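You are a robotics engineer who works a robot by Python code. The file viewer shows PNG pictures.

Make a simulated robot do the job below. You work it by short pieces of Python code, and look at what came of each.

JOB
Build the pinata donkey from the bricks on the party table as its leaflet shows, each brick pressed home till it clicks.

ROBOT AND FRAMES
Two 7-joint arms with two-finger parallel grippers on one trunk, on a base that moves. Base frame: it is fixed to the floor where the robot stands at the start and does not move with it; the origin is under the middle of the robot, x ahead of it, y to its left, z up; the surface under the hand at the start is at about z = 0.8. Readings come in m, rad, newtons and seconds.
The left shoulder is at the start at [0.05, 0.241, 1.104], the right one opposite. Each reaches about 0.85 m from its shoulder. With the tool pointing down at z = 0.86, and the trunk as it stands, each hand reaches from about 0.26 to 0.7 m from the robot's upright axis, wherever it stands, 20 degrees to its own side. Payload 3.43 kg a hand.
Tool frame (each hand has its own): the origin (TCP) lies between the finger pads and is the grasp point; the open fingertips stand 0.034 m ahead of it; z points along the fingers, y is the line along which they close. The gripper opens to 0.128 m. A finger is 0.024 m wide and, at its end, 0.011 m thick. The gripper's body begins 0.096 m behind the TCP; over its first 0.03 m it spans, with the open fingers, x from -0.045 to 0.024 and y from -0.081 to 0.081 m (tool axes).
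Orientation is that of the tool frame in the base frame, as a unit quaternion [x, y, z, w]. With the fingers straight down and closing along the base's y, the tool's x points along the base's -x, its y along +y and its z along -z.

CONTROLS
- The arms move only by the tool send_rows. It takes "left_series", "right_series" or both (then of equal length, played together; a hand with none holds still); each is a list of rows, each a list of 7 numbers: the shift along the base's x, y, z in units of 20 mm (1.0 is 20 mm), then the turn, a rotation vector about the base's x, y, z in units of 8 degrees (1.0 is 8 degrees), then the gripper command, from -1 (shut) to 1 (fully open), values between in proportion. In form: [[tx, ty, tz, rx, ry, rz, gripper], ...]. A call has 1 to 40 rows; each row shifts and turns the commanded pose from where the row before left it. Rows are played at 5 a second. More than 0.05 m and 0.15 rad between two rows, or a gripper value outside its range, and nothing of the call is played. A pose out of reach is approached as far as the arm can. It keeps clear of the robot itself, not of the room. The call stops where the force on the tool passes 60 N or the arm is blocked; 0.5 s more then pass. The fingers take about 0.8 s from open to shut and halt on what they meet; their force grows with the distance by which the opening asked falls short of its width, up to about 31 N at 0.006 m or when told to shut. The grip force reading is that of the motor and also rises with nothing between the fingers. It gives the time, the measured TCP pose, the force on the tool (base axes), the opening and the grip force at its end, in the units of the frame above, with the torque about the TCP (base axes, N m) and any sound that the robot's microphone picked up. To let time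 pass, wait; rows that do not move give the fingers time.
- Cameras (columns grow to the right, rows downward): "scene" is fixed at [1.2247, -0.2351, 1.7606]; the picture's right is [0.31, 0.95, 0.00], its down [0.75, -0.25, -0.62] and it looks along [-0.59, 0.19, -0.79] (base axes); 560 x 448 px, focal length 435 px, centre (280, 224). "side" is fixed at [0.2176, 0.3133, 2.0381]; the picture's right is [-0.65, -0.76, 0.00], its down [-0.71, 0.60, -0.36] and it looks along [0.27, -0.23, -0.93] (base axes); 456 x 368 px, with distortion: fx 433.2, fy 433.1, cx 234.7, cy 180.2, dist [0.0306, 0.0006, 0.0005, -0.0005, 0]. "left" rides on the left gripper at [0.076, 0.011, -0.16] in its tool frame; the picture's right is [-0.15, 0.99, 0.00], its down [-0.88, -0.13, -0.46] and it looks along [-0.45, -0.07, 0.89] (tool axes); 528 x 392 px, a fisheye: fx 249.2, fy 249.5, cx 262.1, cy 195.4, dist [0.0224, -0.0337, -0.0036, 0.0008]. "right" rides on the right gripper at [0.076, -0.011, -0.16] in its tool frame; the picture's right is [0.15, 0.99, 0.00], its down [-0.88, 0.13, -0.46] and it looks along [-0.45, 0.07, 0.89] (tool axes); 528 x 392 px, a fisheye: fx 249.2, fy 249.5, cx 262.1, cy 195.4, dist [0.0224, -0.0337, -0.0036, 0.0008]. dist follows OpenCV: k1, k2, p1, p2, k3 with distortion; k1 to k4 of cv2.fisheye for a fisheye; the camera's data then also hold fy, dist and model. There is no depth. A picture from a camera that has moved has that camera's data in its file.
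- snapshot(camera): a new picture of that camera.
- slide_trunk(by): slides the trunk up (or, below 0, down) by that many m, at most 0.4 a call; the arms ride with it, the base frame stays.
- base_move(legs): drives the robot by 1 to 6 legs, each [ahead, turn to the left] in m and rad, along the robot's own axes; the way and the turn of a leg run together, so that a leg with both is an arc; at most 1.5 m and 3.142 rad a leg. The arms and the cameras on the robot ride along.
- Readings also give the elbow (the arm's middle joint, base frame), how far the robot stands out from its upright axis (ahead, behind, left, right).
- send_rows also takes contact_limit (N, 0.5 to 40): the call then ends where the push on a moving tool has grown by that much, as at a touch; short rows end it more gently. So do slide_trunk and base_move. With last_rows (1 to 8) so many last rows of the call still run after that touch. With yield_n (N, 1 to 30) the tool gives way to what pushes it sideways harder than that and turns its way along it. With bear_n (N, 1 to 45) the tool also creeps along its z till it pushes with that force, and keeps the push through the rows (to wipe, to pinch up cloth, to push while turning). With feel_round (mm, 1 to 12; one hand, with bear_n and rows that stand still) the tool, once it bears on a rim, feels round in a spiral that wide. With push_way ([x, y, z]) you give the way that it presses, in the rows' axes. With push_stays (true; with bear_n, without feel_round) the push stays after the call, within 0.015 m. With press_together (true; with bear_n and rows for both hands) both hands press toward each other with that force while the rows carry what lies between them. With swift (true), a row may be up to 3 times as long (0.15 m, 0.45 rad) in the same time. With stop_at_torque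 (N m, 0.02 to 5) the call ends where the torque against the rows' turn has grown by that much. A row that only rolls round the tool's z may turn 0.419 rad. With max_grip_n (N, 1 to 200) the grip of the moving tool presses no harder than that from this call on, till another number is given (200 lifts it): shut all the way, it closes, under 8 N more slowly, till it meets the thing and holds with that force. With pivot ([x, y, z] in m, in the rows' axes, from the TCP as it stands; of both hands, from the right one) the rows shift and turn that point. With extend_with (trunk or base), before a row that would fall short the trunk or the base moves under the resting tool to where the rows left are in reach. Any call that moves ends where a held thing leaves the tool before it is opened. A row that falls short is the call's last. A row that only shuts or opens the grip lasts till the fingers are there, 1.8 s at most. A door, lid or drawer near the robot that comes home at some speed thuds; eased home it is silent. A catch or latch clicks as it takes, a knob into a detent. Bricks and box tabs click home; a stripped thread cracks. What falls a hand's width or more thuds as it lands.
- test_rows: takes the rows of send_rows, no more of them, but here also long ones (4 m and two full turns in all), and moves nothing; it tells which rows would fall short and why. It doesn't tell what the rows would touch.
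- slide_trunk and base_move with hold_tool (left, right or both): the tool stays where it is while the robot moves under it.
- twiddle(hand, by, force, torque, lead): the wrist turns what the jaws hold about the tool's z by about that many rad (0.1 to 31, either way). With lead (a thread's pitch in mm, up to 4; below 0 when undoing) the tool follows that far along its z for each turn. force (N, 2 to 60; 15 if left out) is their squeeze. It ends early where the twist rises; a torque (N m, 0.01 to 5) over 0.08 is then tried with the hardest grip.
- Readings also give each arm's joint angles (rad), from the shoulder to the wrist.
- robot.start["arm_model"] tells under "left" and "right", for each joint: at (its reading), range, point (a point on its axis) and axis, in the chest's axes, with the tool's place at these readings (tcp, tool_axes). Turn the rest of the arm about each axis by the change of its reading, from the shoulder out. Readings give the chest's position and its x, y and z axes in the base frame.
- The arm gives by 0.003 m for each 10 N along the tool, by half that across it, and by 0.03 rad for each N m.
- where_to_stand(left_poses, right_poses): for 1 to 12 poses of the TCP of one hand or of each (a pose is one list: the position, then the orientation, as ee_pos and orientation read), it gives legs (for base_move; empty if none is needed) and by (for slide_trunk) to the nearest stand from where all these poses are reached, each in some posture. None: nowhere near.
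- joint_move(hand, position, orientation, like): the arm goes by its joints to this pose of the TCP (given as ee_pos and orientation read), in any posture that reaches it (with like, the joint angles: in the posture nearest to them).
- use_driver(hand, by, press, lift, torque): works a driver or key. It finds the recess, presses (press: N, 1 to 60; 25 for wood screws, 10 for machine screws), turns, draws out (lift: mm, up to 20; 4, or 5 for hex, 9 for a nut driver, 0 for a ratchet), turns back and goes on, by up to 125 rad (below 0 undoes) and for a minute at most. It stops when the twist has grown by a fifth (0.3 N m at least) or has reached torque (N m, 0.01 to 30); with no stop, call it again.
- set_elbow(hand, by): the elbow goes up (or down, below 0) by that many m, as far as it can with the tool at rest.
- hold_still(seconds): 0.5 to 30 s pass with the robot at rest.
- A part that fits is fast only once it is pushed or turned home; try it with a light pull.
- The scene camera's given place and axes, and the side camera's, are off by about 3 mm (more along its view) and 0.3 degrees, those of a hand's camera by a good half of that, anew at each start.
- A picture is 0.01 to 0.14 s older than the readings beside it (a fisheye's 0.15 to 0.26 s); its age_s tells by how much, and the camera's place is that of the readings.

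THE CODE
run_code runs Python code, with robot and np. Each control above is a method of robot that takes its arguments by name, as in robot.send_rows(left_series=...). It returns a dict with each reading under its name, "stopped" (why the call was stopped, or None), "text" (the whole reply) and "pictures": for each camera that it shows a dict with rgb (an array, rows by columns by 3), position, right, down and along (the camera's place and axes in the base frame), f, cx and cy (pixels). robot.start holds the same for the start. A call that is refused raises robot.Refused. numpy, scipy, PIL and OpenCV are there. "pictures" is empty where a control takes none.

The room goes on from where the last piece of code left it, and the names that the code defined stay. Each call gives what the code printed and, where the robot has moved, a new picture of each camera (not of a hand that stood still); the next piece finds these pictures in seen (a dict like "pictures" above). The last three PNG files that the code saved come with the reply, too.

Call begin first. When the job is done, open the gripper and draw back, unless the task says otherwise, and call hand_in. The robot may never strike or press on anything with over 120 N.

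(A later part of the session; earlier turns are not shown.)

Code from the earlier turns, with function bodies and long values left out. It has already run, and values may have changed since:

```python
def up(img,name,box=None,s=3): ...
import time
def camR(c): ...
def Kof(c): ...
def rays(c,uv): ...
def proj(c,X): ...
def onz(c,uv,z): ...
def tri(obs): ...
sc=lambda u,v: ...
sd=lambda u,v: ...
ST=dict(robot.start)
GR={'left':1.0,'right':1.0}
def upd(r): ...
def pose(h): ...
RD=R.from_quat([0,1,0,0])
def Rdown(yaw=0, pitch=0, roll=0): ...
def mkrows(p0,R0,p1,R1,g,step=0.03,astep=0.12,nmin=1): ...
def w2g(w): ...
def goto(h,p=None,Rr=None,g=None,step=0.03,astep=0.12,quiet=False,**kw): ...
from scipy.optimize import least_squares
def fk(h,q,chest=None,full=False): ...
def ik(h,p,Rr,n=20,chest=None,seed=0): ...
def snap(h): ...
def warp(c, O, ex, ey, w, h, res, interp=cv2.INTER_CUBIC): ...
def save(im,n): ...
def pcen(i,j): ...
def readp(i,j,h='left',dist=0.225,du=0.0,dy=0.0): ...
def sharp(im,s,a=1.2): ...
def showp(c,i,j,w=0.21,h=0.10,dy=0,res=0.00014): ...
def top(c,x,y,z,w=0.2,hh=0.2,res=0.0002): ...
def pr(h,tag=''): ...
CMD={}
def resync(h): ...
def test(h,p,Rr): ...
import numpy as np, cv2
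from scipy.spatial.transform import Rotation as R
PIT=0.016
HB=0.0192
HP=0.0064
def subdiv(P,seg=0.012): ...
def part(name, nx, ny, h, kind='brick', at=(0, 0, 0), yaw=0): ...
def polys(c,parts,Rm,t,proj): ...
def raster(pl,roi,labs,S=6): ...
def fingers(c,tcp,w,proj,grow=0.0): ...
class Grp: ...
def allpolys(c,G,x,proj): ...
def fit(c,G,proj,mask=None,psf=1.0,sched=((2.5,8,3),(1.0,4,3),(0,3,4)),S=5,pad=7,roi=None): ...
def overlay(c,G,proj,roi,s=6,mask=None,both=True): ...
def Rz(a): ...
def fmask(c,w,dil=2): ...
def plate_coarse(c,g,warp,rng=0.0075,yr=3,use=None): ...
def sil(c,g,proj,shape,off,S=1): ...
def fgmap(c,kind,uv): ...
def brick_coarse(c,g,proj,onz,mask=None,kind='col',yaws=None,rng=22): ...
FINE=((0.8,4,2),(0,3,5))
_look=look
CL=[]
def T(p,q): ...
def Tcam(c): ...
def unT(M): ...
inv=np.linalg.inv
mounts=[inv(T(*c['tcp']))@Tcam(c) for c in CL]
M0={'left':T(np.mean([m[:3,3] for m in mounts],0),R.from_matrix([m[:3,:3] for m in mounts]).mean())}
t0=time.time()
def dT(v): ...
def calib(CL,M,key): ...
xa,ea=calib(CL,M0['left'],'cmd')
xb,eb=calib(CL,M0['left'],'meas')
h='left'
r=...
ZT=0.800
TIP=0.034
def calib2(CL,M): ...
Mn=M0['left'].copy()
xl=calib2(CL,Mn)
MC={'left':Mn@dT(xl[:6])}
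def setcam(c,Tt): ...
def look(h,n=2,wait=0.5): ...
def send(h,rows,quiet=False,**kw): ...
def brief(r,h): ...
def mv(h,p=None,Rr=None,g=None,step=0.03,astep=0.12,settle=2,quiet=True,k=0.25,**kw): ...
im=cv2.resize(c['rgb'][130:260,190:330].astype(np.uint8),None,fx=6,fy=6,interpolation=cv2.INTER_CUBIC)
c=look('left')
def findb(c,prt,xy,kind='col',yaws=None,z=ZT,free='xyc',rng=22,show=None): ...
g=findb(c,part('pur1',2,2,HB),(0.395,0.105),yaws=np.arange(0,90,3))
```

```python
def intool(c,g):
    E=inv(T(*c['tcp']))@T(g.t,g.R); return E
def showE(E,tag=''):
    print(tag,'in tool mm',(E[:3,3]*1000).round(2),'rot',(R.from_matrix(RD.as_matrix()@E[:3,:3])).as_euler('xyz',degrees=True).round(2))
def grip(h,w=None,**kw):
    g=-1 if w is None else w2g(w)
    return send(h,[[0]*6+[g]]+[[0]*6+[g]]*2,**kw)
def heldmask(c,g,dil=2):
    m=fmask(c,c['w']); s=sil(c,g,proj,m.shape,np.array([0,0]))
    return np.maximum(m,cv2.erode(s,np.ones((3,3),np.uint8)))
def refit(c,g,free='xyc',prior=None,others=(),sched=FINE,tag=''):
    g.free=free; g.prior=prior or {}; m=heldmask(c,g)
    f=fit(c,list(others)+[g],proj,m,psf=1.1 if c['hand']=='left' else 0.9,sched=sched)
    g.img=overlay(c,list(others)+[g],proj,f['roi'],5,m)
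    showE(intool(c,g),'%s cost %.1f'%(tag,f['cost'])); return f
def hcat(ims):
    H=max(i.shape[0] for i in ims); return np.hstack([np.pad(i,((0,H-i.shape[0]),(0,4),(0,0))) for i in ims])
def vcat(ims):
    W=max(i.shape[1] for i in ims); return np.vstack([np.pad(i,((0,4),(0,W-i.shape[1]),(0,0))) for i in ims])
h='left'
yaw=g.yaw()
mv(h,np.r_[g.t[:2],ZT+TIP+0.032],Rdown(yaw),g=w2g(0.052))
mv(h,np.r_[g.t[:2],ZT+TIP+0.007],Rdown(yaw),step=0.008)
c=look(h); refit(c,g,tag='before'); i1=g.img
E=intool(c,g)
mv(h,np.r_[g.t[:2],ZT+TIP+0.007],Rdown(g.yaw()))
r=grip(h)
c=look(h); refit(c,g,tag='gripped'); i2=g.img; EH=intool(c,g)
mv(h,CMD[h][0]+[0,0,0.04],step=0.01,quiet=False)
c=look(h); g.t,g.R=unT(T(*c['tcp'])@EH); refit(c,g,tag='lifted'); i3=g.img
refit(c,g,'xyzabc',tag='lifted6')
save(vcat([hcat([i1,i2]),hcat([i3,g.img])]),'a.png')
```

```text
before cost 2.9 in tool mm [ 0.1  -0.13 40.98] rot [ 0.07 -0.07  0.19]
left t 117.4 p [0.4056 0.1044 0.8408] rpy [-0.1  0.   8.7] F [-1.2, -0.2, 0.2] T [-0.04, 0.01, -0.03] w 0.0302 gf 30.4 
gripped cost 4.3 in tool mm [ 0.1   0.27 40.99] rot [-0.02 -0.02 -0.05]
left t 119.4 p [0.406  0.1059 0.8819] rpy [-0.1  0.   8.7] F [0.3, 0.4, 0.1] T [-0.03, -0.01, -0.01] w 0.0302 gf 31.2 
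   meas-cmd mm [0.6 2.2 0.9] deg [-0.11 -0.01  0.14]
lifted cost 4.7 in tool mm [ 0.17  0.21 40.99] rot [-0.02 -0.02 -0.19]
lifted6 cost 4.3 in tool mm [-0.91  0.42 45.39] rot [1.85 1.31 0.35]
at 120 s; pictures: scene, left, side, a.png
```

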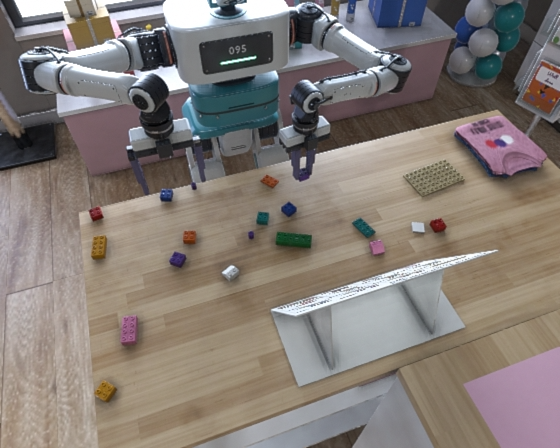

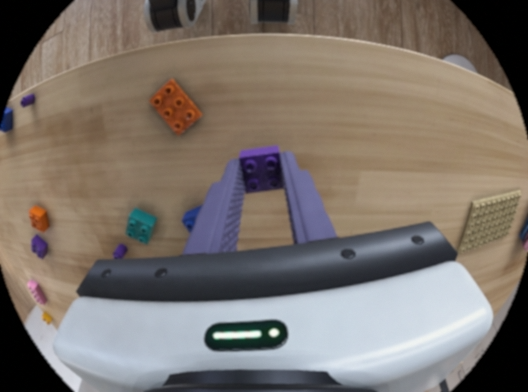

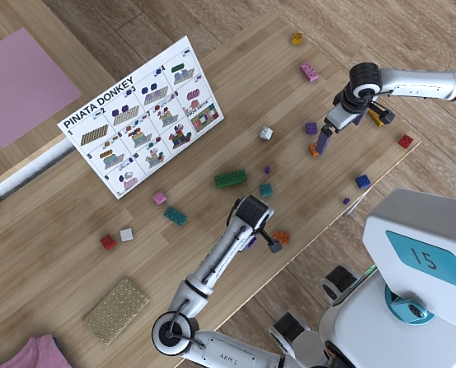

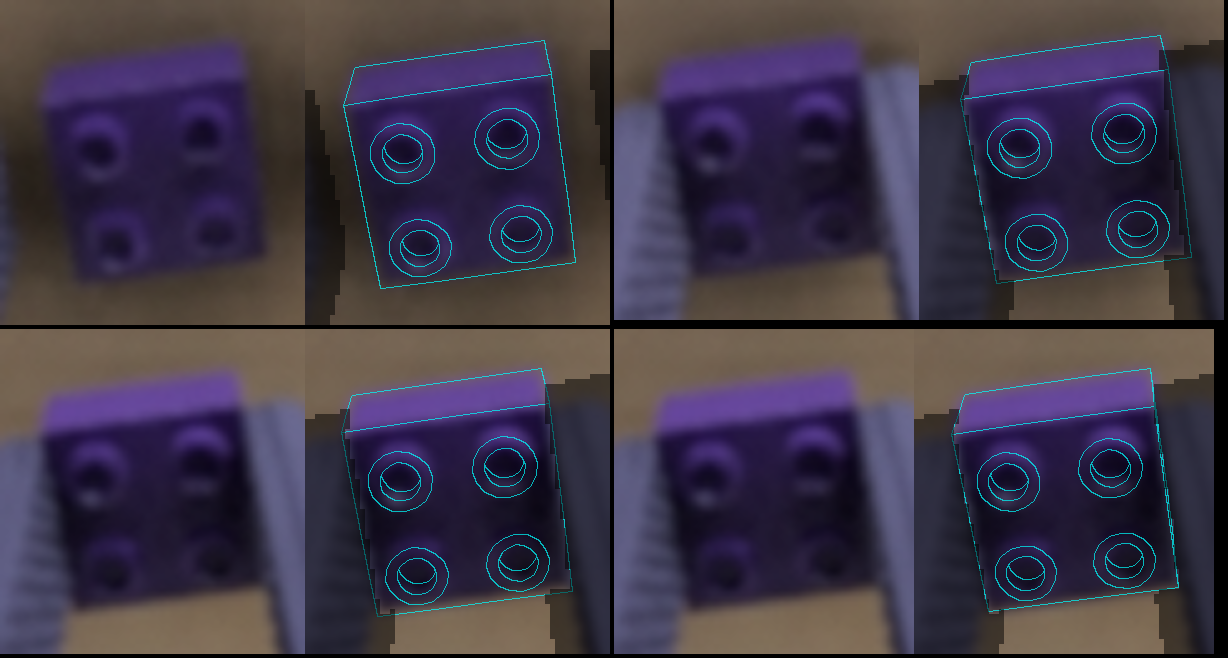

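```python
def LP(i,j,z): return np.array([(i-5)*PIT,(j-3)*PIT,z])
Z0=HP
MODEL={ # nx,ny,h,kind,(i,j,z),yaw
'purA':(2,2,HB,'brick',LP(2,3,Z0),0),'purB':(2,2,HB,'brick',LP(6,3,Z0),0),
'bluA':(2,2,HB,'brick',LP(2,3,Z0+HB),0),'bluB':(2,2,HB,'brick',LP(6,3,Z0+HB),0),
'green':(6,2,HB,'brick',LP(4,3,Z0+2*HB),0),
'yel24':(4,2,HB,'brick',LP(3,3,Z0+3*HB),0),'yel22':(2,2,HB,'brick',LP(6,3,Z0+3*HB),0),
'orpl':(3,2,HP,'brick',LP(1.5,3,Z0+4*HB),0),'tealpl':(2,4,HP,'brick',LP(4,3,Z0+4*HB),0),'or22':(2,2,HB,'brick',LP(6,3,Z0+4*HB),0),
'pinksl':(2,2,HB,'slope',LP(1,3,Z0+4*HB+HP),180),'tile':(2,2,HP,'tile',LP(4,3,Z0+4*HB+HP),0),'redA':(2,2,HB,'brick',LP(6,3,Z0+5*HB),0),
'pink24':(4,2,HB,'brick',LP(7,3,Z0+6*HB),0),
'earA':(1,1,HB,'round',LP(5.5,2.5,Z0+7*HB),0),'earB':(1,1,HB,'round',LP(5.5,3.5,Z0+7*HB),0),'white':(2,2,HB,'slope',LP(8,3,Z0+7*HB),0),
'redB':(2,2,HB,'brick',LP(9,1,Z0),0),'teal':(2,2,HB,'brick',LP(9,5,Z0),0)}
def mpart(n,placed=False):
    nx,ny,hh,kind,at,yw=MODEL[n]
    return part(n,nx,ny,hh,kind,at,yw) if placed else part(n,nx,ny,hh,kind)
DONE=[]
PL=Grp([part('base',10,6,HP)],[0.4995,0.4987,ZT],Rz(-82.1),'xyc')
def setPL(): PL.parts=[part('base',10,6,HP)]+[mpart(n,True) for n in DONE]
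def target(n): return T(PL.t,PL.R)@T(MODEL[n][4],Rz(MODEL[n][5]))
def flatE(E):
    e=R.from_matrix(RD.as_matrix()@E[:3,:3]).as_euler('xyz')[2]
    return T(E[:3,3],RD.inv()*R.from_euler('z',e))
HELD={}
HELD['left']=dict(n='purB',E=flatE(T([0.00015,0.0002,0.041],RD.inv())))
def measure(h,heldfit=True,free='xyzc',coarse=False):
    H=HELD[h]; c=look(h); gb=Grp([mpart(H['n'])],*unT(T(*c['tcp'])@H['E']))
    m=fmask(c,c['w']); s=cv2.dilate(sil(c,gb,proj,m.shape,np.array([0,0])),np.ones((7,7),np.uint8)); m1=m*(1-s)
    g=Grp(PL.parts,PL.t,PL.R,free,{'z':0.25,'a':0.1,'b':0.1})
    if coarse: plate_coarse(c,g,warp,rng=0.006,yr=2)
    f=fit(c,[g],proj,m1,psf=1.1 if h=='left' else .9,sched=FINE)
    tg=T(g.t,g.R)@T(MODEL[H['n']][4],Rz(MODEL[H['n']][5]))
    if heldfit:
        gb.free='xyc'; gb.prior={}; fb=fit(c,[Grp(g.parts,g.t,g.R),gb],proj,heldmask(c,gb),psf=1.1 if h=='left' else .9,sched=((0,3,4),))
        print('   held shift',fb['x'].round(2),'cost %.1f'%fb['cost'])
    d=tg[:3,3]-gb.t; dy=((R.from_matrix(tg[:3,:3])*gb.R.inv()).as_rotvec()[2])
    print('plate',(g.t*1000).round(1),'yaw %.2f cost %.1f'%(g.yaw(),f['cost']),'| to go mm',(d*1000).round(2),'yaw %.2f'%np.degrees(dy))
    PL.t[:2]=g.t[:2]; PL.R=Rz(g.yaw())
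    return dict(c=c,d=d,dy=dy,g=g,gb=gb,img=overlay(c,[g,gb],proj,f['roi'],4,np.maximum(m,s)))
def hover(h,dz):
    H=HELD[h]; tg=target(H['n']).copy(); tg[2,3]+=dz; return unT(tg@inv(H['E']))
p,q=hover(h,0.05)
mv(h,[0.45,0.3,0.92],Rdown(-40)); mv(h,p,q)
p,q=hover(h,0.008); mv(h,p,q,step=0.01)
M=measure(h); save(M['img'],'a.png')
for k in range(3):
    p,q=CMD[h]; mv(h,p+np.r_[M['d'][:2],0],R.from_rotvec([0,0,M['dy']])*q,k=0); M=measure(h)
```

```text
held shift [-0.52  0.24 -0.17] cost 6.1
plate [499.3 498.9 800.2] yaw -82.10 cost 5.9 | to go mm [ 0.22  0.15 -7.43] yaw 0.49
   held shift [-0.51  0.22 -0.02] cost 6.2
plate [499.8 498.7 800.3] yaw -82.06 cost 5.8 | to go mm [ 0.3   0.1  -7.34] yaw -0.21
   held shift [-0.53  0.22 -0.54] cost 6.2
plate [499.5 498.1 800.1] yaw -82.05 cost 5.8 | to go mm [-0.04 -0.8  -7.6 ] yaw 0.41
   held shift [-0.52  0.21 -0.41] cost 6.2
plate [499.8 498.6 800.2] yaw -82.00 cost 6.1 | to go mm [ 0.29  0.14 -7.32] yaw -0.25
at 130 s; pictures: scene, left, side, a.png
```

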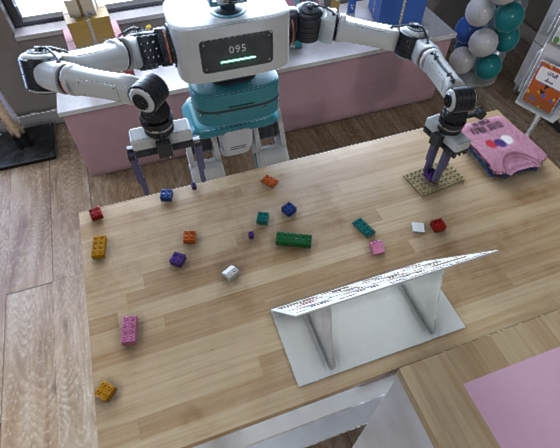

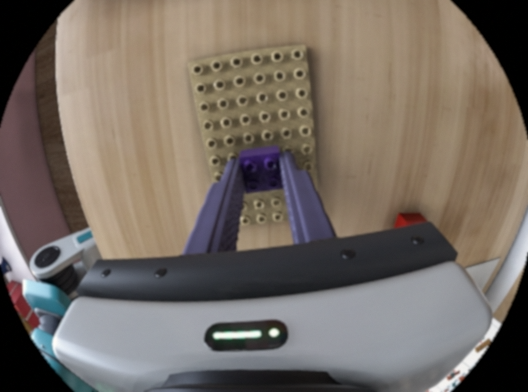

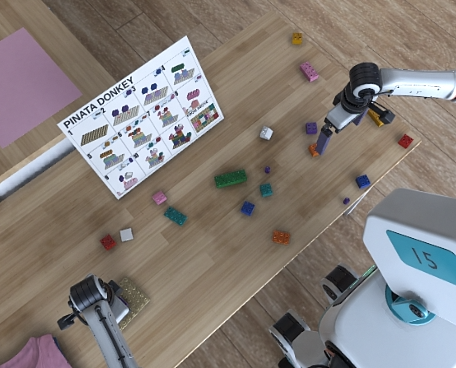

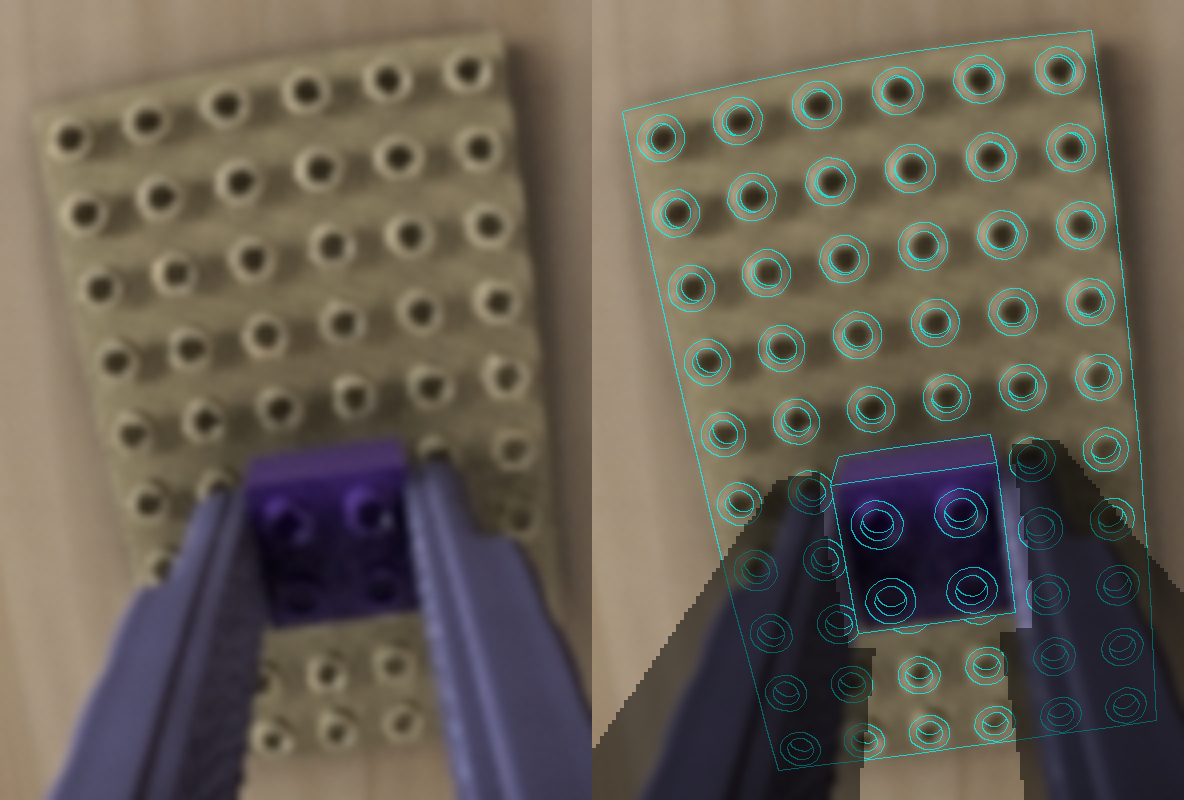

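```python
def zrel(h):
    H=HELD[h]; return 1000*((T(*pose(h))@H['E'])[2,3]-target(H['n'])[2,3])
def down(h,mm,n,**kw):
    r=send(h,[[0,0,-mm/20/n,0,0,0,GR[h]]]*n+([] if 'contact_limit' in kw else [[0]*6+[GR[h]]]*2),quiet=True,**kw); 
    print('   zrel %.1f'%zrel(h),'F',r[h+'_force'],'T',r[h+'_wrist_torque'],'w',r[h+'_width']); return r
r=down(h,9,14,contact_limit=4)
for k in range(10):
    r=down(h,1,1)
    if 'click' in r['text'] or r[h+'_force'][2]>22: break
print(r['text'][-300:])
M=measure(h); save(M['img'],'a.png')
```

```text
>> stopped in row 12 (left hand): the force on the tool changed by as much as was asked; the commanded pose now lies on the row's line, as far along as the tool got
left t 132.4 p [0.5018 0.4818 0.8512] rpy [  0.1  -0.1 -81.4] F [0.0, 0.3, 0.1] T [0.01, -0.01, -0.04] w 0.0302 gf 31.1 STOPPED
   zrel 3.8 F [0.0, 0.3, 0.1] T [0.01, -0.01, -0.04] w 0.0302
   zrel 3.8 F [0.1, 0.2, 2.6] T [0.0, 0.0, -0.02] w 0.0302
   zrel 3.8 F [-1.0, 0.2, 4.2] T [0.03, 0.05, -0.02] w 0.0302
   zrel 3.7 F [-0.5, 0.7, 6.1] T [0.05, 0.02, -0.01] w 0.0302
   zrel 3.5 F [-0.8, 0.0, 7.6] T [0.01, 0.03, -0.01] w 0.0302
   zrel 3.3 F [-0.5, 0.2, 9.5] T [0.02, 0.0, -0.02] w 0.0302
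   zrel 1.2 F [0.1, 0.2, 6.6] T [0.05, -0.02, 0.01] w 0.0302
   >> heard: click
   zrel 0.7 F [-1.1, 0.5, 8.5] T [0.03, 0.05, 0.0] w 0.0302
out the tool's z of: [1.745, -4.189]
trunk travel left (down, up): [-0.276, 0.126]
robot x, y, heading: [0.001, 0.0031, -0.001]
stands out: [0.569, 0.28, 0.582, 0.534]
chest position: [-0.0009, 0.0001, 1.1045]
chest axes: [[1.0, 0.0, 0.0008], [0.0, 1.0, 0.0006], [-0.0008, -0.0006, 1.0]]
heard: click
   held shift [-0.39  0.06  0.43] cost 6.6
plate [499.8 498.1 798.5] yaw -81.68 cost 5.9 | to go mm [ 0.03 -0.11  0.01] yaw -0.78
at 138 s; pictures: scene, left, side, a.png
```

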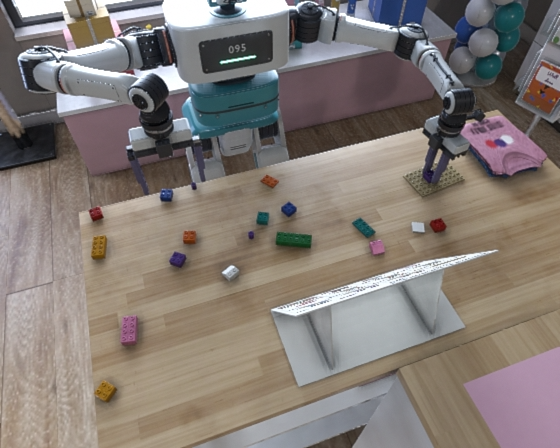

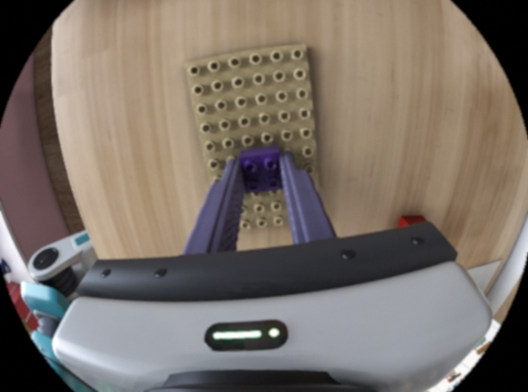

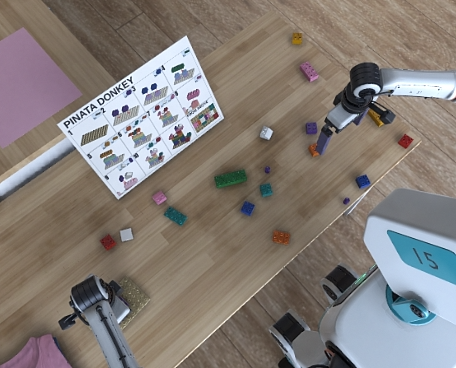

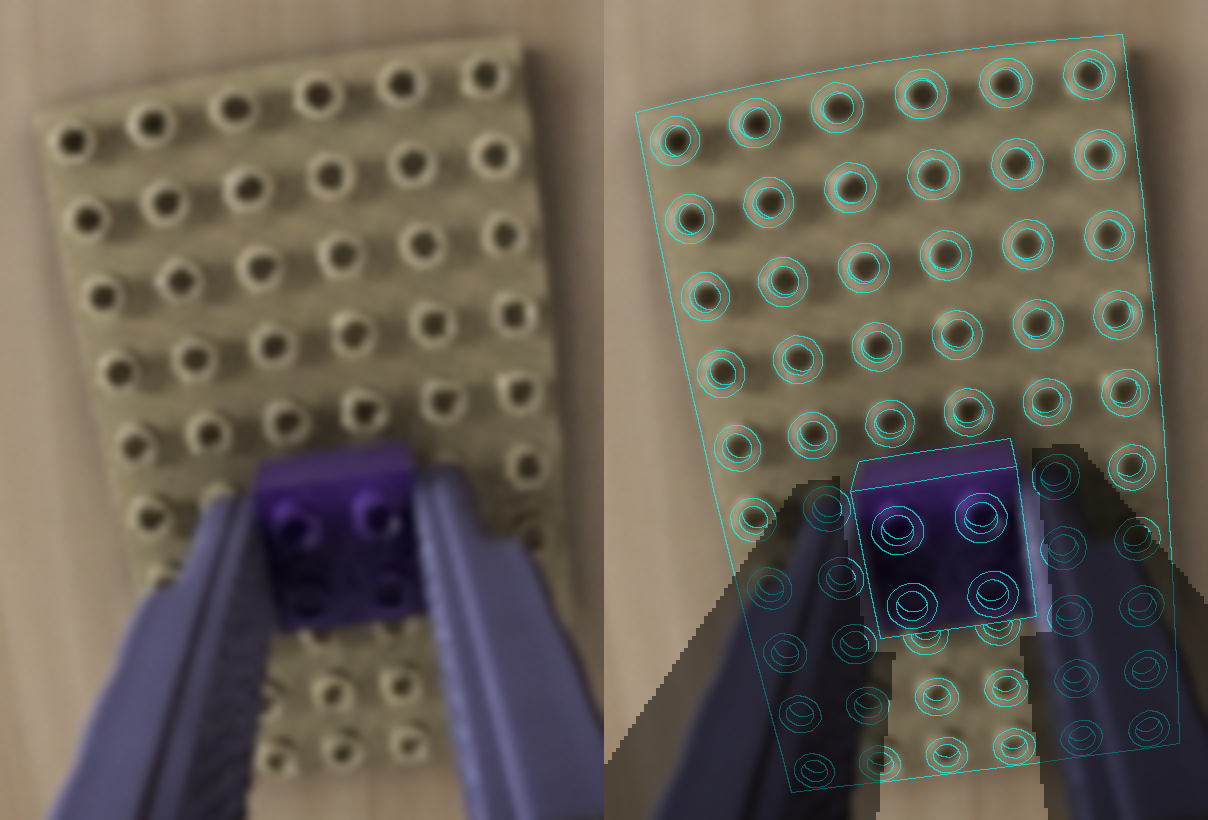

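```python
def ease(h):
    for k in range(4):
        F=ST[h+'_force'][2]
        if F<2.0: break
        send(h,[[0,0,min(F-0.5,20)/2.1/20/2,0,0,0,GR[h]]]*2+[[0]*6+[GR[h]]]*2,quiet=True)
def release(h,w,up=0.04):
    ease(h); send(h,[[0]*6+[w2g(w)]]*3,quiet=True)
    pm=pose(h)[0]; CMD[h]=(np.r_[CMD[h][0][:2],pm[2]],CMD[h][1])
    mv(h,CMD[h][0]+[0,0,0.012],step=0.006,settle=0); mv(h,CMD[h][0]+[0,0,up-0.012],step=0.015)
def check(h,n=None,s=4):
    c=look(h); m=fmask(c,c['w']); setPL()
    g=Grp(PL.parts,PL.t,PL.R,'xyzc',{'z':0.25}); f=fit(c,[g],proj,m,psf=1.1 if h=='left' else .9,sched=FINE)
    print('plate',(g.t*1000).round(1),'yaw %.2f cost %.1f'%(g.yaw(),f['cost']))
    PL.t[:2]=g.t[:2]; PL.R=Rz(g.yaw())
    if n:
        tg=T(g.t,g.R)@T(MODEL[n][4],Rz(MODEL[n][5])); gb=Grp([mpart(n)],*unT(tg),'xyc')
        fb=fit(c,[Grp([p for p in g.parts if p['name']!=n],g.t,g.R),gb],proj,m,psf=1.1 if h=='left' else .9,sched=((0,3,4),)); print(n,'off',fb['x'].round(2))
    return overlay(c,[g],proj,f['roi'],s,m)
r=down(h,4,3)
release(h,0.05); DONE.append('purB'); HELD.pop(h)
save(check(h,'purB'),'a.png')
```

```text
zrel 0.6 F [-1.2, 1.6, 14.3] T [-0.01, 0.15, -0.04] w 0.0302
plate [500.4 496.7 799.5] yaw -81.53 cost 5.5
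purB off [0.06 0.04 0.48]
at 143 s; pictures: scene, left, side, a.png
```

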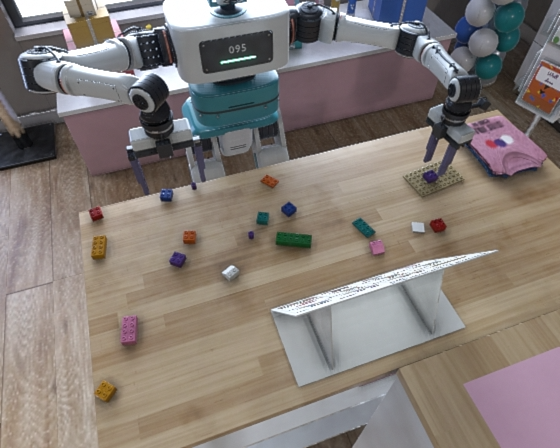

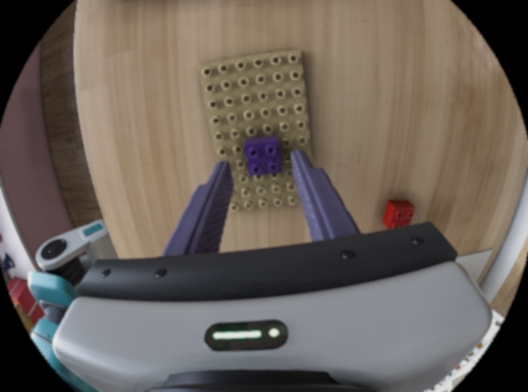

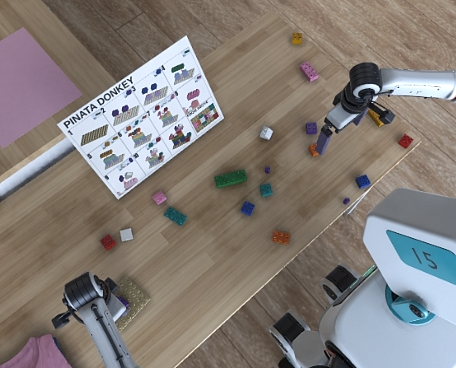

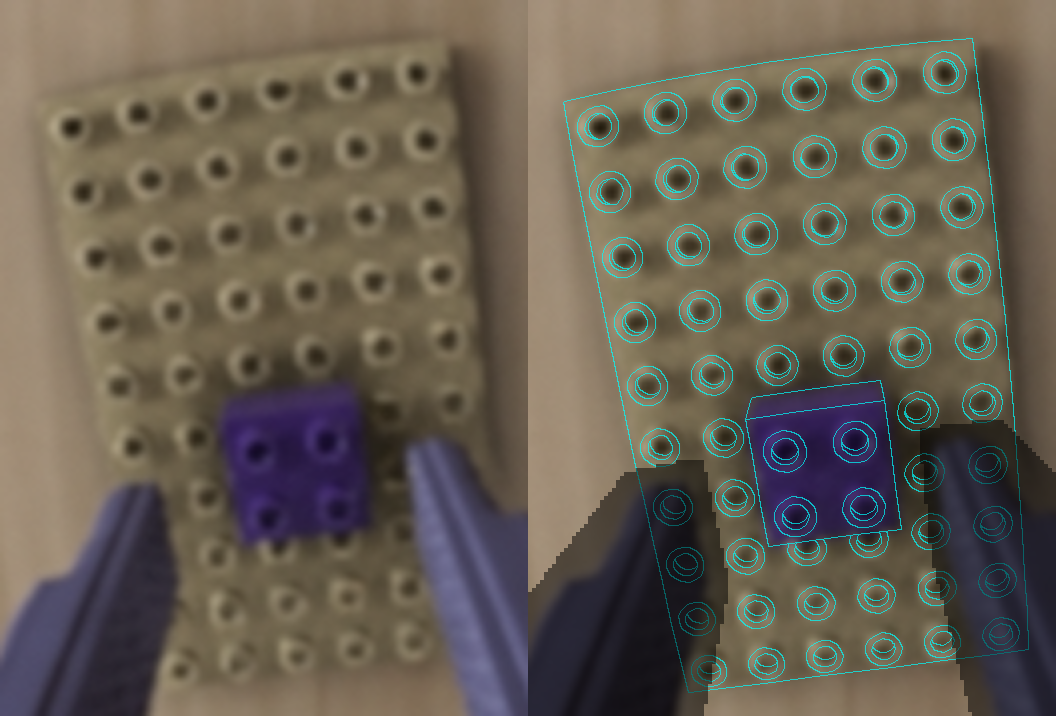

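```python
mv('left',[0.45,0.42,1.0],Rdown(-40))
h='right'
CR=[]
mv(h,[0.52,-0.27,0.92],Rdown(0),g=1)
for yaw in (0,-60,-120,-180,-90):
    mv(h,[0.52,-0.27,0.885],Rdown(yaw)); c=look(h); CR.append(c)
mounts=[inv(T(*c['tcp']))@Tcam(c) for c in CR]
print(np.array([m[:3,3] for m in mounts]).mean(0))
M0['right']=T([0.0763,-0.011,-0.1594],R.from_matrix([m[:3,:3] for m in mounts]).mean())
MC['right']=M0['right'].copy()
obs=[]
for c in CR:
    A=c['raw']@inv(M0[h]); Tt=A.copy(); Tt[:3,3]=0.6*c['cmd'][0]+0.4*(A[:3,3]+c['meas'][0])/2; setcam(c,Tt)
    for k,xy in enumerate([(0.494,-0.251),(0.555,-0.294)]):
        g=findb(c,part('b%d'%k,2,2,HB),xy,yaws=np.arange(0,90,3),rng=12)
        if g.score>0.85: obs.append((k,c['tcp'][1].as_matrix(),g.t.copy()))
def res(v): return np.ravel([(t+Rm@np.r_[v[:2],0]-np.r_[v[2+2*k:4+2*k],ZT])[:2]*1000 for k,Rm,t in obs])
s=least_squares(res,[0,0,.494,-.251,.555,-.294]); print(s.x,s.fun.round(1))
MC['right'][:2,3]+=s.x[:2]
c=look(h)
im=cv2.resize(c['rgb'][130:230,150:380].astype(np.uint8),None,fx=5,fy=5,interpolation=cv2.INTER_CUBIC)
for s_ in(-1,1):
  for x in(-.012,.012):
    u=proj(c,c['tcp'][1].apply([x,s_*c['w']/2,TIP])+c['tcp'][0]); cv2.circle(im,tuple(np.round((u-[150,130]+.5)*5-.5).astype(int)),3,(255,0,0),-1)
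save(im,'a.png')
```

```text
[ 0.075  -0.0108 -0.1587]
b0 score 0.98 [ 492.9777 -251.4962  800.    ] yaw 72.8 cost 5.4 [ 0.9 -0.2  0.7]
b1 score 0.97 [ 554.4318 -294.9894  800.    ] yaw 51.8 cost 3.6 [ 0.4  0.2 -2. ]
b0 score 0.98 [ 491.8845 -247.6874  800.    ] yaw 72.7 cost 5.1 [0.3 0.3 0.6]
b1 score 0.95 [ 553.2884 -290.5572  800.    ] yaw 52.3 cost 4.1 [ 0.5 -0.8 -1.5]
b0 score 0.94 [ 495.8049 -245.3574  800.    ] yaw 73.2 cost 5.1 [ 0.2 -0.3 -1.6]
b1 score 0.94 [ 557.3163 -288.3491  800.    ] yaw 51.8 cost 4.5 [0.7 0.6 0.7]
b0 score 0.96 [ 499.5232 -247.1487  800.    ] yaw 73.3 cost 4.5 [-0.6  0.1  1.1]
b1 score 0.93 [ 560.8977 -290.2586  800.    ] yaw 52.0 cost 4.1 [ 0.5  0.8 -1.7]
b0 score 0.96 [ 493.2253 -246.0314  800.    ] yaw 72.5 cost 4.9 [-0.2  0.1 -2.2]
b1 score 0.94 [ 554.6265 -289.097   800.    ] yaw 52.3 cost 4.1 [0.5 0.5 1.1]
[-0.0034  0.0024  0.496  -0.2494  0.5575 -0.2925] [ 0.4  0.4  0.4 -0.  -0.3 -0.  -0.3  0.2  0.2 -0.1  0.3 -0.   0.1 -0.2  0.  -0.2 -0.4 -0.  -0.4  0. ]
at 161 s; pictures: scene, right, left, side, a.png
```

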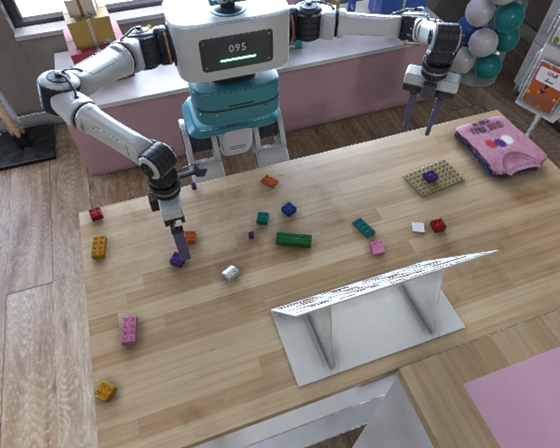

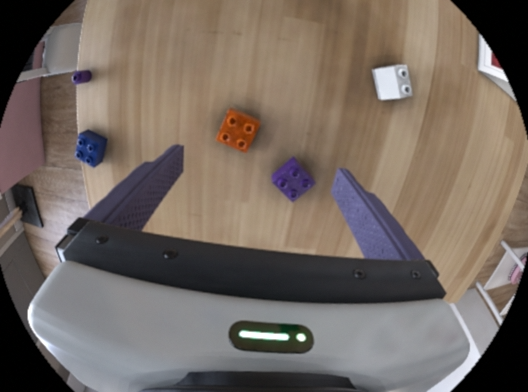

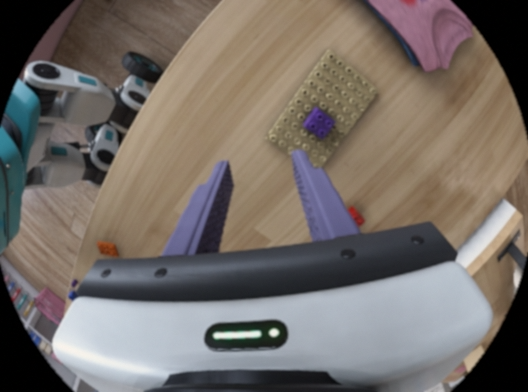

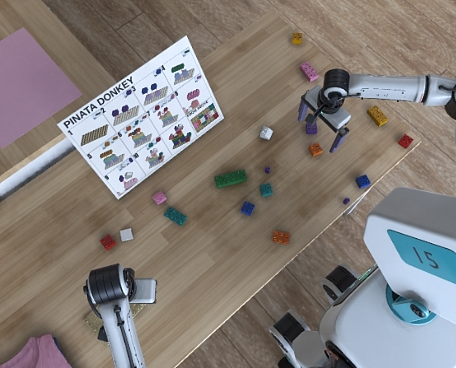

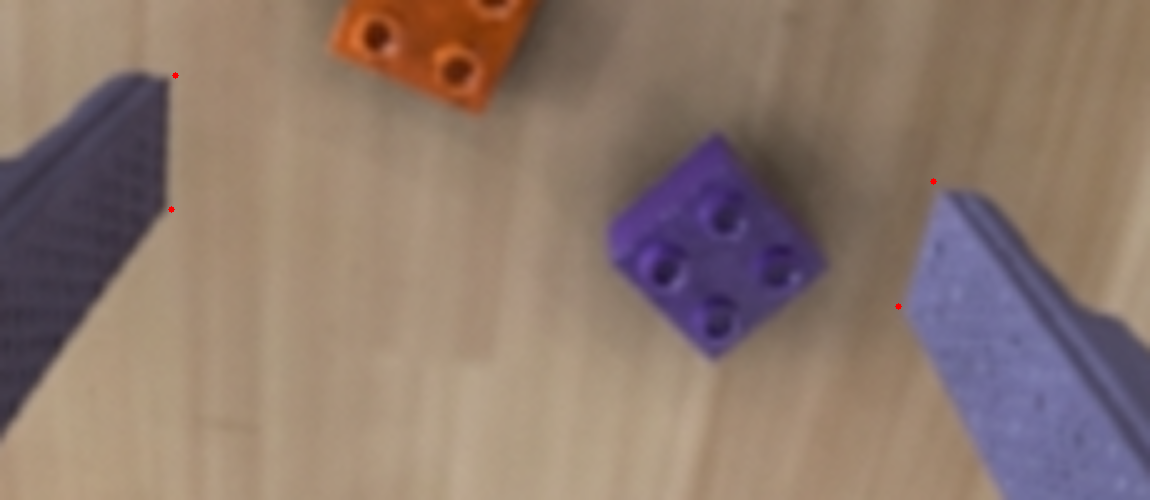

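```python
IM=[]
def near(a,pref,per): return a+per*np.round((pref-a)/per)
def cyaw(h): return np.degrees((CMD[h][1]*RD.inv()).as_euler('xyz')[2])
YAW={'left':-40.,'right':-90.}
def go(h,p,yaw,pit=0,rol=0,**kw):
    # turns the long way where the wrist needs it
    y0=near(cyaw(h),YAW[h],360); p0=CMD[h][0].copy(); p=np.array(p,float)
    n=int(abs(yaw-y0)//150)+1
    for k in range(1,n+1): r=mv(h,p0+(p-p0)*k/n,Rdown(y0+(yaw-y0)*k/n,pit,rol),**kw)
    YAW[h]=yaw; return r
def sym(n):
    nx,ny,hh,kind=MODEL[n][:4]
    return 360 if kind=='slope' else (90 if nx==ny else 180)
def gw(n): return MODEL[n][1]*PIT
def locate(h,n,xy,pref,yaws=None,rng=20,z=0.885,back=0.012,w=0.075):
    go(h,[xy[0],xy[1],max(0.93,z)],pref,g=w2g(max(w,gw(n)+0.03)))
    go(h,np.r_[xy,z]+Rdown(pref).apply([-back,0,0]),pref)
    c=look(h); kind='white' if n in('white','tile') else 'col'
    if yaws is None: yaws=[0] if MODEL[n][3]=='round' else np.arange(0,sym(n) if sym(n)<360 else 90,3)
    g=findb(c,mpart(n),xy,kind,yaws,rng=rng,free='xy' if MODEL[n][3]=='round' else 'xyc')
    if sym(n)==360 and len(yaws)>20:
        best=None
        for k in range(4):
            gg=Grp([mpart(n)],g.t,Rz(g.yaw()+90*k),'xyc'); m=fmask(c,c['w'])
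            u,v=proj(c,g.t+[0,0,.01]).astype(int); roi=(u-34,v-34,u+34,v+34)
            f=fit(c,[gg],proj,m,psf=1.0,sched=((1.5,6,3),)+FINE,roi=roi); print('  slope try',gg.t*1000,'%.1f cost %.2f'%(gg.yaw(),f['cost']))
            if best is None or f['cost']<best[0]: best=(f['cost'],gg); gg.img=overlay(c,[gg],proj,roi,5,m); gg.score=g.score
        g=best[1]
    IM.append(g.img); g.c=c; return g
def take(h,n,g,pref,tipz=0.007,ox=0.0,clear=0.018,per=None,lift=0.06,force=None):
    # ox: the grip point along the brick's own x
    rnd=MODEL[n][3]=='round'
    if rnd: g.R=Rz(pref)
    per=per or min(sym(n),180); yaw=near(g.yaw(),pref,per)
    if sym(n)<360: g.R=Rz(yaw)
    fr='xy' if rnd else 'xyc'
    gp=lambda z:np.r_[(g.t+g.R.apply([ox,0,0]))[:2],ZT+TIP+z]
    go(h,gp(0.05),yaw,g=w2g(gw(n)+clear))
    go(h,gp(0.028),yaw,step=0.012)
    c=look(h); refit(c,g,fr,tag='over'); yaw=near(g.yaw(),yaw,per)
    go(h,gp(tipz),yaw,step=0.006)
    c=look(h); refit(c,g,fr,tag='low'); yaw=near(g.yaw(),yaw,per); go(h,gp(tipz),yaw)
    r=grip(h,quiet=True,**({} if force is None else dict(max_grip_n=force)))
    c=look(h); refit(c,g,fr,tag='gripped w %.4f f %.0f'%(c['w'],ST[h+'_finger_force'])); E=intool(c,g)
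    if abs(c['w']-gw(n))>0.004: IM.append(g.img); raise RuntimeError('bad grip')
    mv(h,CMD[h][0]+[0,0,0.015],step=0.006,settle=0); mv(h,CMD[h][0]+[0,0,lift-0.015],step=0.015)
    E=flatE(E); a=R.from_matrix(RD.as_matrix()@E[:3,:3]).as_euler('xyz',degrees=True)[2]
    E=T([E[0,3],0,E[2,3]],RD.inv()*Rz(np.round(a/90)*90))
    c=look(h); g.t,g.R=unT(T(*c['tcp'])@E); refit(c,g,fr,tag='lifted w %.4f'%c['w']); IM.append(g.img)
    E[0,3]=intool(c,g)[0,3]; HELD[h]=dict(n=n,E=E)
WHERE={}
def setdown(h,xy,yaw,zt=0.93):
    H=HELD[h]; n=H['n']; E=H['E']
    go(h,np.r_[CMD[h][0][:2],zt],YAW[h])
    off=Rdown(yaw).apply(E[:3,3]); p=np.r_[xy,ZT]-off
    go(h,np.r_[p[:2],zt],yaw); go(h,p+[0,0,0.005],yaw,step=0.015)
    r=send(h,[[0,0,-0.04,0,0,0,GR[h]]]*12,contact_limit=2.5,quiet=True)
    release(h,gw(n)+0.018,up=0.05); HELD.pop(h)
    WHERE[n]=(np.array(xy),R.from_matrix(Rdown(yaw).as_matrix()@E[:3,:3]).as_euler('xyz',degrees=True)[2])
def flush(name='a.png'):
    if IM:
        rows=[];cur=[]
        for i in IM:
            if cur and sum(x.shape[1] for x in cur)+i.shape[1]>1500: rows.append(hcat(cur));cur=[]
            cur.append(i)
        rows.append(hcat(cur)); save(vcat(rows),name); IM.clear()
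h='right'
g=locate(h,'purA',(0.5575,-0.2925),-38)
take(h,'purA',g,-38)
print(test(h,[0.41,0.11,0.93],Rdown(0)),test(h,[0.41,0.11,0.84],Rdown(0)))
flush()
```

```text
purA score 0.96 [ 557.6084 -293.3191  800.    ] yaw 52.2 cost 4.4 [0.6 0.  1. ]
over cost 4.3 in tool mm [ 0.71 -0.2  61.94] rot [-0.32 -0.15 -0.03]
low cost 4.1 in tool mm [ 0.84  0.34 41.21] rot [-0.32 -0.1   0.07]
gripped w 0.0307 f 31 cost 5.1 in tool mm [-0.11  0.09 41.2 ] rot [ 0.21  0.1  -0.8 ]
lifted w 0.0307 cost 6.0 in tool mm [-0.04  0.11 41.2 ] rot [-0.    0.   -0.55]
every row is in reach
every row is in reach
True True
at 174 s; pictures: scene, right, side, a.png
```

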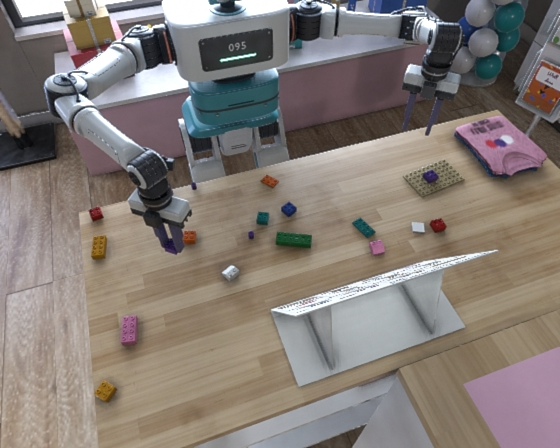

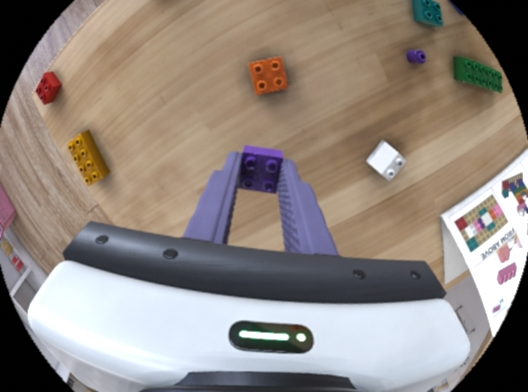

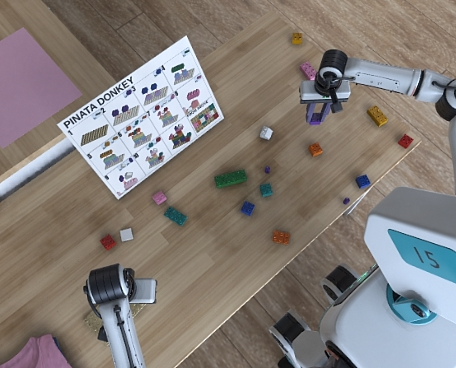

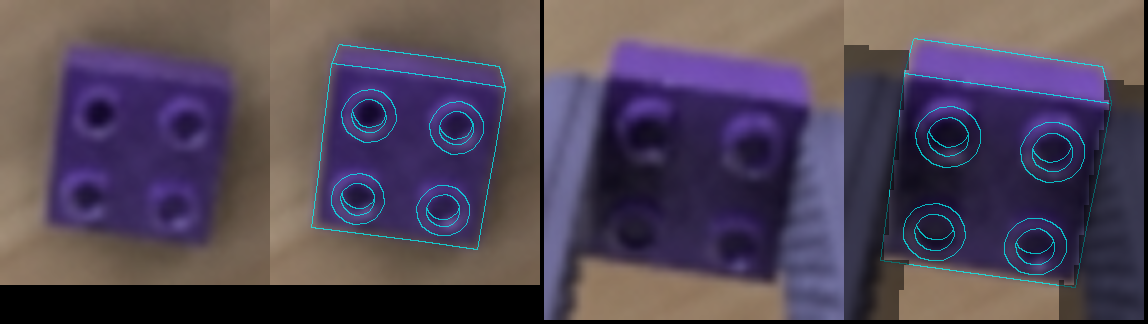

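```python
def ztop(): return ZT+max([HP]+[MODEL[n][4][2]+MODEL[n][2] for n in DONE])+0.004
def measure(h,heldfit=True,free='xyzc',coarse=False):
    H=HELD[h]; c=look(h); gb=Grp([mpart(H['n'])],*unT(T(*c['tcp'])@H['E'])); setPL()
    m=fmask(c,c['w']); s=cv2.dilate(sil(c,gb,proj,m.shape,np.array([0,0])),np.ones((7,7),np.uint8)); m1=m*(1-s)
    g=Grp(PL.parts,PL.t,PL.R,free,{'z':0.1,'a':0.1,'b':0.1})
    f=fit(c,[g],proj,m1,psf=1.1 if h=='left' else .9,sched=(((2,6,3),) if coarse else ())+FINE)
    tg=T(g.t,g.R)@T(MODEL[H['n']][4],Rz(MODEL[H['n']][5])); hs=''
    if heldfit:
        g2=Grp(gb.parts,gb.t,gb.R,'xy' if MODEL[H['n']][3]=='round' else 'xyc'); fb=fit(c,[Grp(g.parts,g.t,g.R),g2],proj,heldmask(c,gb),psf=1.1 if h=='left' else .9,sched=((0,3,4),))
        hs='held shift %s'%fb['x'].round(2)
    d=tg[:3,3]-gb.t; dy=((R.from_matrix(tg[:3,:3])*gb.R.inv()).as_rotvec()[2])
    if MODEL[H['n']][3]=='round': dy=0
    print('plate',(g.t*1000).round(1),'yaw %.2f cost %.1f'%(g.yaw(),f['cost']),'| to go mm',(d*1000).round(2),'yaw %.2f'%np.degrees(dy),hs)
    PL.t[:2]=g.t[:2]; PL.R=Rz(g.yaw())
    return dict(c=c,d=d,dy=dy,g=g,gb=gb,img=overlay(c,[g,gb],proj,f['roi'],4,np.maximum(m,s)))
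def carry(h,pref=-82):
    H=HELD[h]; n=H['n']
    if sym(n)<360:   # use the part's symmetry to keep the wrist near pref
        per=sym(n); best=min(range(0,360,per),key=lambda a:abs(near(np.degrees((R.from_matrix((target(n)@inv(H['E']@T([0,0,0],Rz(a))))[:3,:3])*RD.inv()).as_euler('xyz')[2]),pref,360)-pref))
        H['E']=H['E']@T([0,0,0],Rz(best))
    p,q=hover(h,0.0); yaw=near(np.degrees((q*RD.inv()).as_euler('xyz')[2]),pref,360)
    zt=max(ztop()+0.03+H['E'][2,3],0.9)
    go(h,np.r_[CMD[h][0][:2],zt],YAW[h]); go(h,np.r_[p[:2],zt],yaw)
def align(h,dz=0.0085,tol=0.0004,ytol=0.5,first=True):
    if first:
        n=HELD[h]['n']; zz=ztop()-target(n)[2,3]+0.006
        if zz>dz+0.006:
            p,q=hover(h,zz); mv(h,p,q,step=0.012); M=measure(h,heldfit=False)
            if np.linalg.norm(M['d'][:2])>0.003: IM.append(M['img']); raise RuntimeError('far off')
            p,q=CMD[h]; mv(h,p+np.r_[M['d'][:2],0],R.from_rotvec([0,0,M['dy']])*q,k=0,settle=0)
            mv(h,CMD[h][0]-[0,0,zz-dz],step=0.005,contact_limit=3)
        else:
            p,q=hover(h,dz); mv(h,p,q,step=0.01)
    for k in range(5):
        M=measure(h,heldfit=(k==0))
        if np.linalg.norm(M['d'][:2])<tol and abs(np.degrees(M['dy']))<ytol: break
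        if np.linalg.norm(M['d'][:2])>0.004: IM.append(M['img']); raise RuntimeError('far off')
        p,q=CMD[h]; mv(h,p+0.8*np.r_[M['d'][:2],0],R.from_rotvec([0,0,0.7*M['dy']])*q,k=0)
    IM.append(M['img']); return M
def down(h,mm,n,**kw):
    r=send(h,[[0,0,-mm/20/n,0,0,0,GR[h]]]*n+([] if 'contact_limit' in kw else [[0]*6+[GR[h]]]*2),quiet=True,**kw)
    print('   z %.1f F %s T %s'%(zrel(h) if h in HELD else pose(h)[0][2]*1000,r[h+'_force'],r[h+'_wrist_torque']),r[h+'_width']); return r
def press(h,fmax=26,extra=4,st=1.5,touch=True):
    heard=False
    if touch: r=down(h,7,12,contact_limit=4); heard='click' in r['text']
    for k in range(30):
        if heard: break
        r=down(h,st,2); heard='click' in r['text']
        if r[h+'_force'][2]>fmax or (h in HELD and zrel(h)<-2.5): break
    if heard and extra: r=down(h,extra/1.8,2)
    return heard
def finish(h,w=None,up=0.04):
    n=HELD[h]['n']; release(h,w or gw(n)+0.018,up); DONE.append(n); HELD.pop(h); IM.append(check(h,n))
def parkR(): go('right',np.r_[CMD['right'][0][:2],0.95],YAW['right']); go('right',[0.42,-0.28,0.97],-30)
setdown('right',(0.41,0.11),0); parkR()
h='left'
g=locate(h,'purA',(0.41,0.11),0); take(h,'purA',g,0)
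carry(h); M=align(h); flush()
```

```text
>> stopped in row 8 (right hand): the force on the tool changed by as much as was asked; the commanded pose now lies on the row's line, as far along as the tool got
right t 182.7 p [0.4105 0.1093 0.8412] rpy [ 0.1  0.1 -0.1] F [-0.4, 1.0, 0.7] T [-0.01, 0.02, 0.01] w 0.0307 gf 31.6 STOPPED
purA score 0.97 [410.5956 109.603  800.    ] yaw -0.1 cost 3.4 [ 0.7  0.5 -0.1]
over cost 3.2 in tool mm [ 0.69  1.17 62.5 ] rot [-0.09  0.09 -0.27]
low cost 3.3 in tool mm [ 0.52  0.81 41.71] rot [-0.23 -0.07  0.21]
gripped w 0.0307 f 31 cost 4.1 in tool mm [-0.23  0.21 40.94] rot [-0.08  0.03  0.27]
lifted w 0.0307 cost 5.0 in tool mm [-0.08  0.2  40.94] rot [-0.   -0.   -0.83]
plate [499.9 497.8 800. ] yaw -81.53 cost 6.0 | to go mm [ -0.46   1.2  -29.17] yaw -0.14 
plate [500.2 497.2 799.9] yaw -81.59 cost 5.7 | to go mm [ 0.59 -1.08 -8.96] yaw 0.37 held shift [-0.27  0.03 -0.09]
plate [499.9 496.7 800. ] yaw -81.45 cost 5.6 | to go mm [-0.02 -0.81 -8.88] yaw -0.15 
plate [499.7 496.7 800. ] yaw -81.69 cost 5.7 | to go mm [-0.52  0.1  -8.46] yaw -0.22 
plate [500.3 496.6 800. ] yaw -81.52 cost 5.6 | to go mm [ 0.43 -0.14 -8.4 ] yaw 0.30 
plate [499.7 497.  799.9] yaw -81.54 cost 5.6 | to go mm [-0.6   0.29 -8.96] yaw -0.17
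at 217 s; pictures: scene, right, left, side, a.png
```

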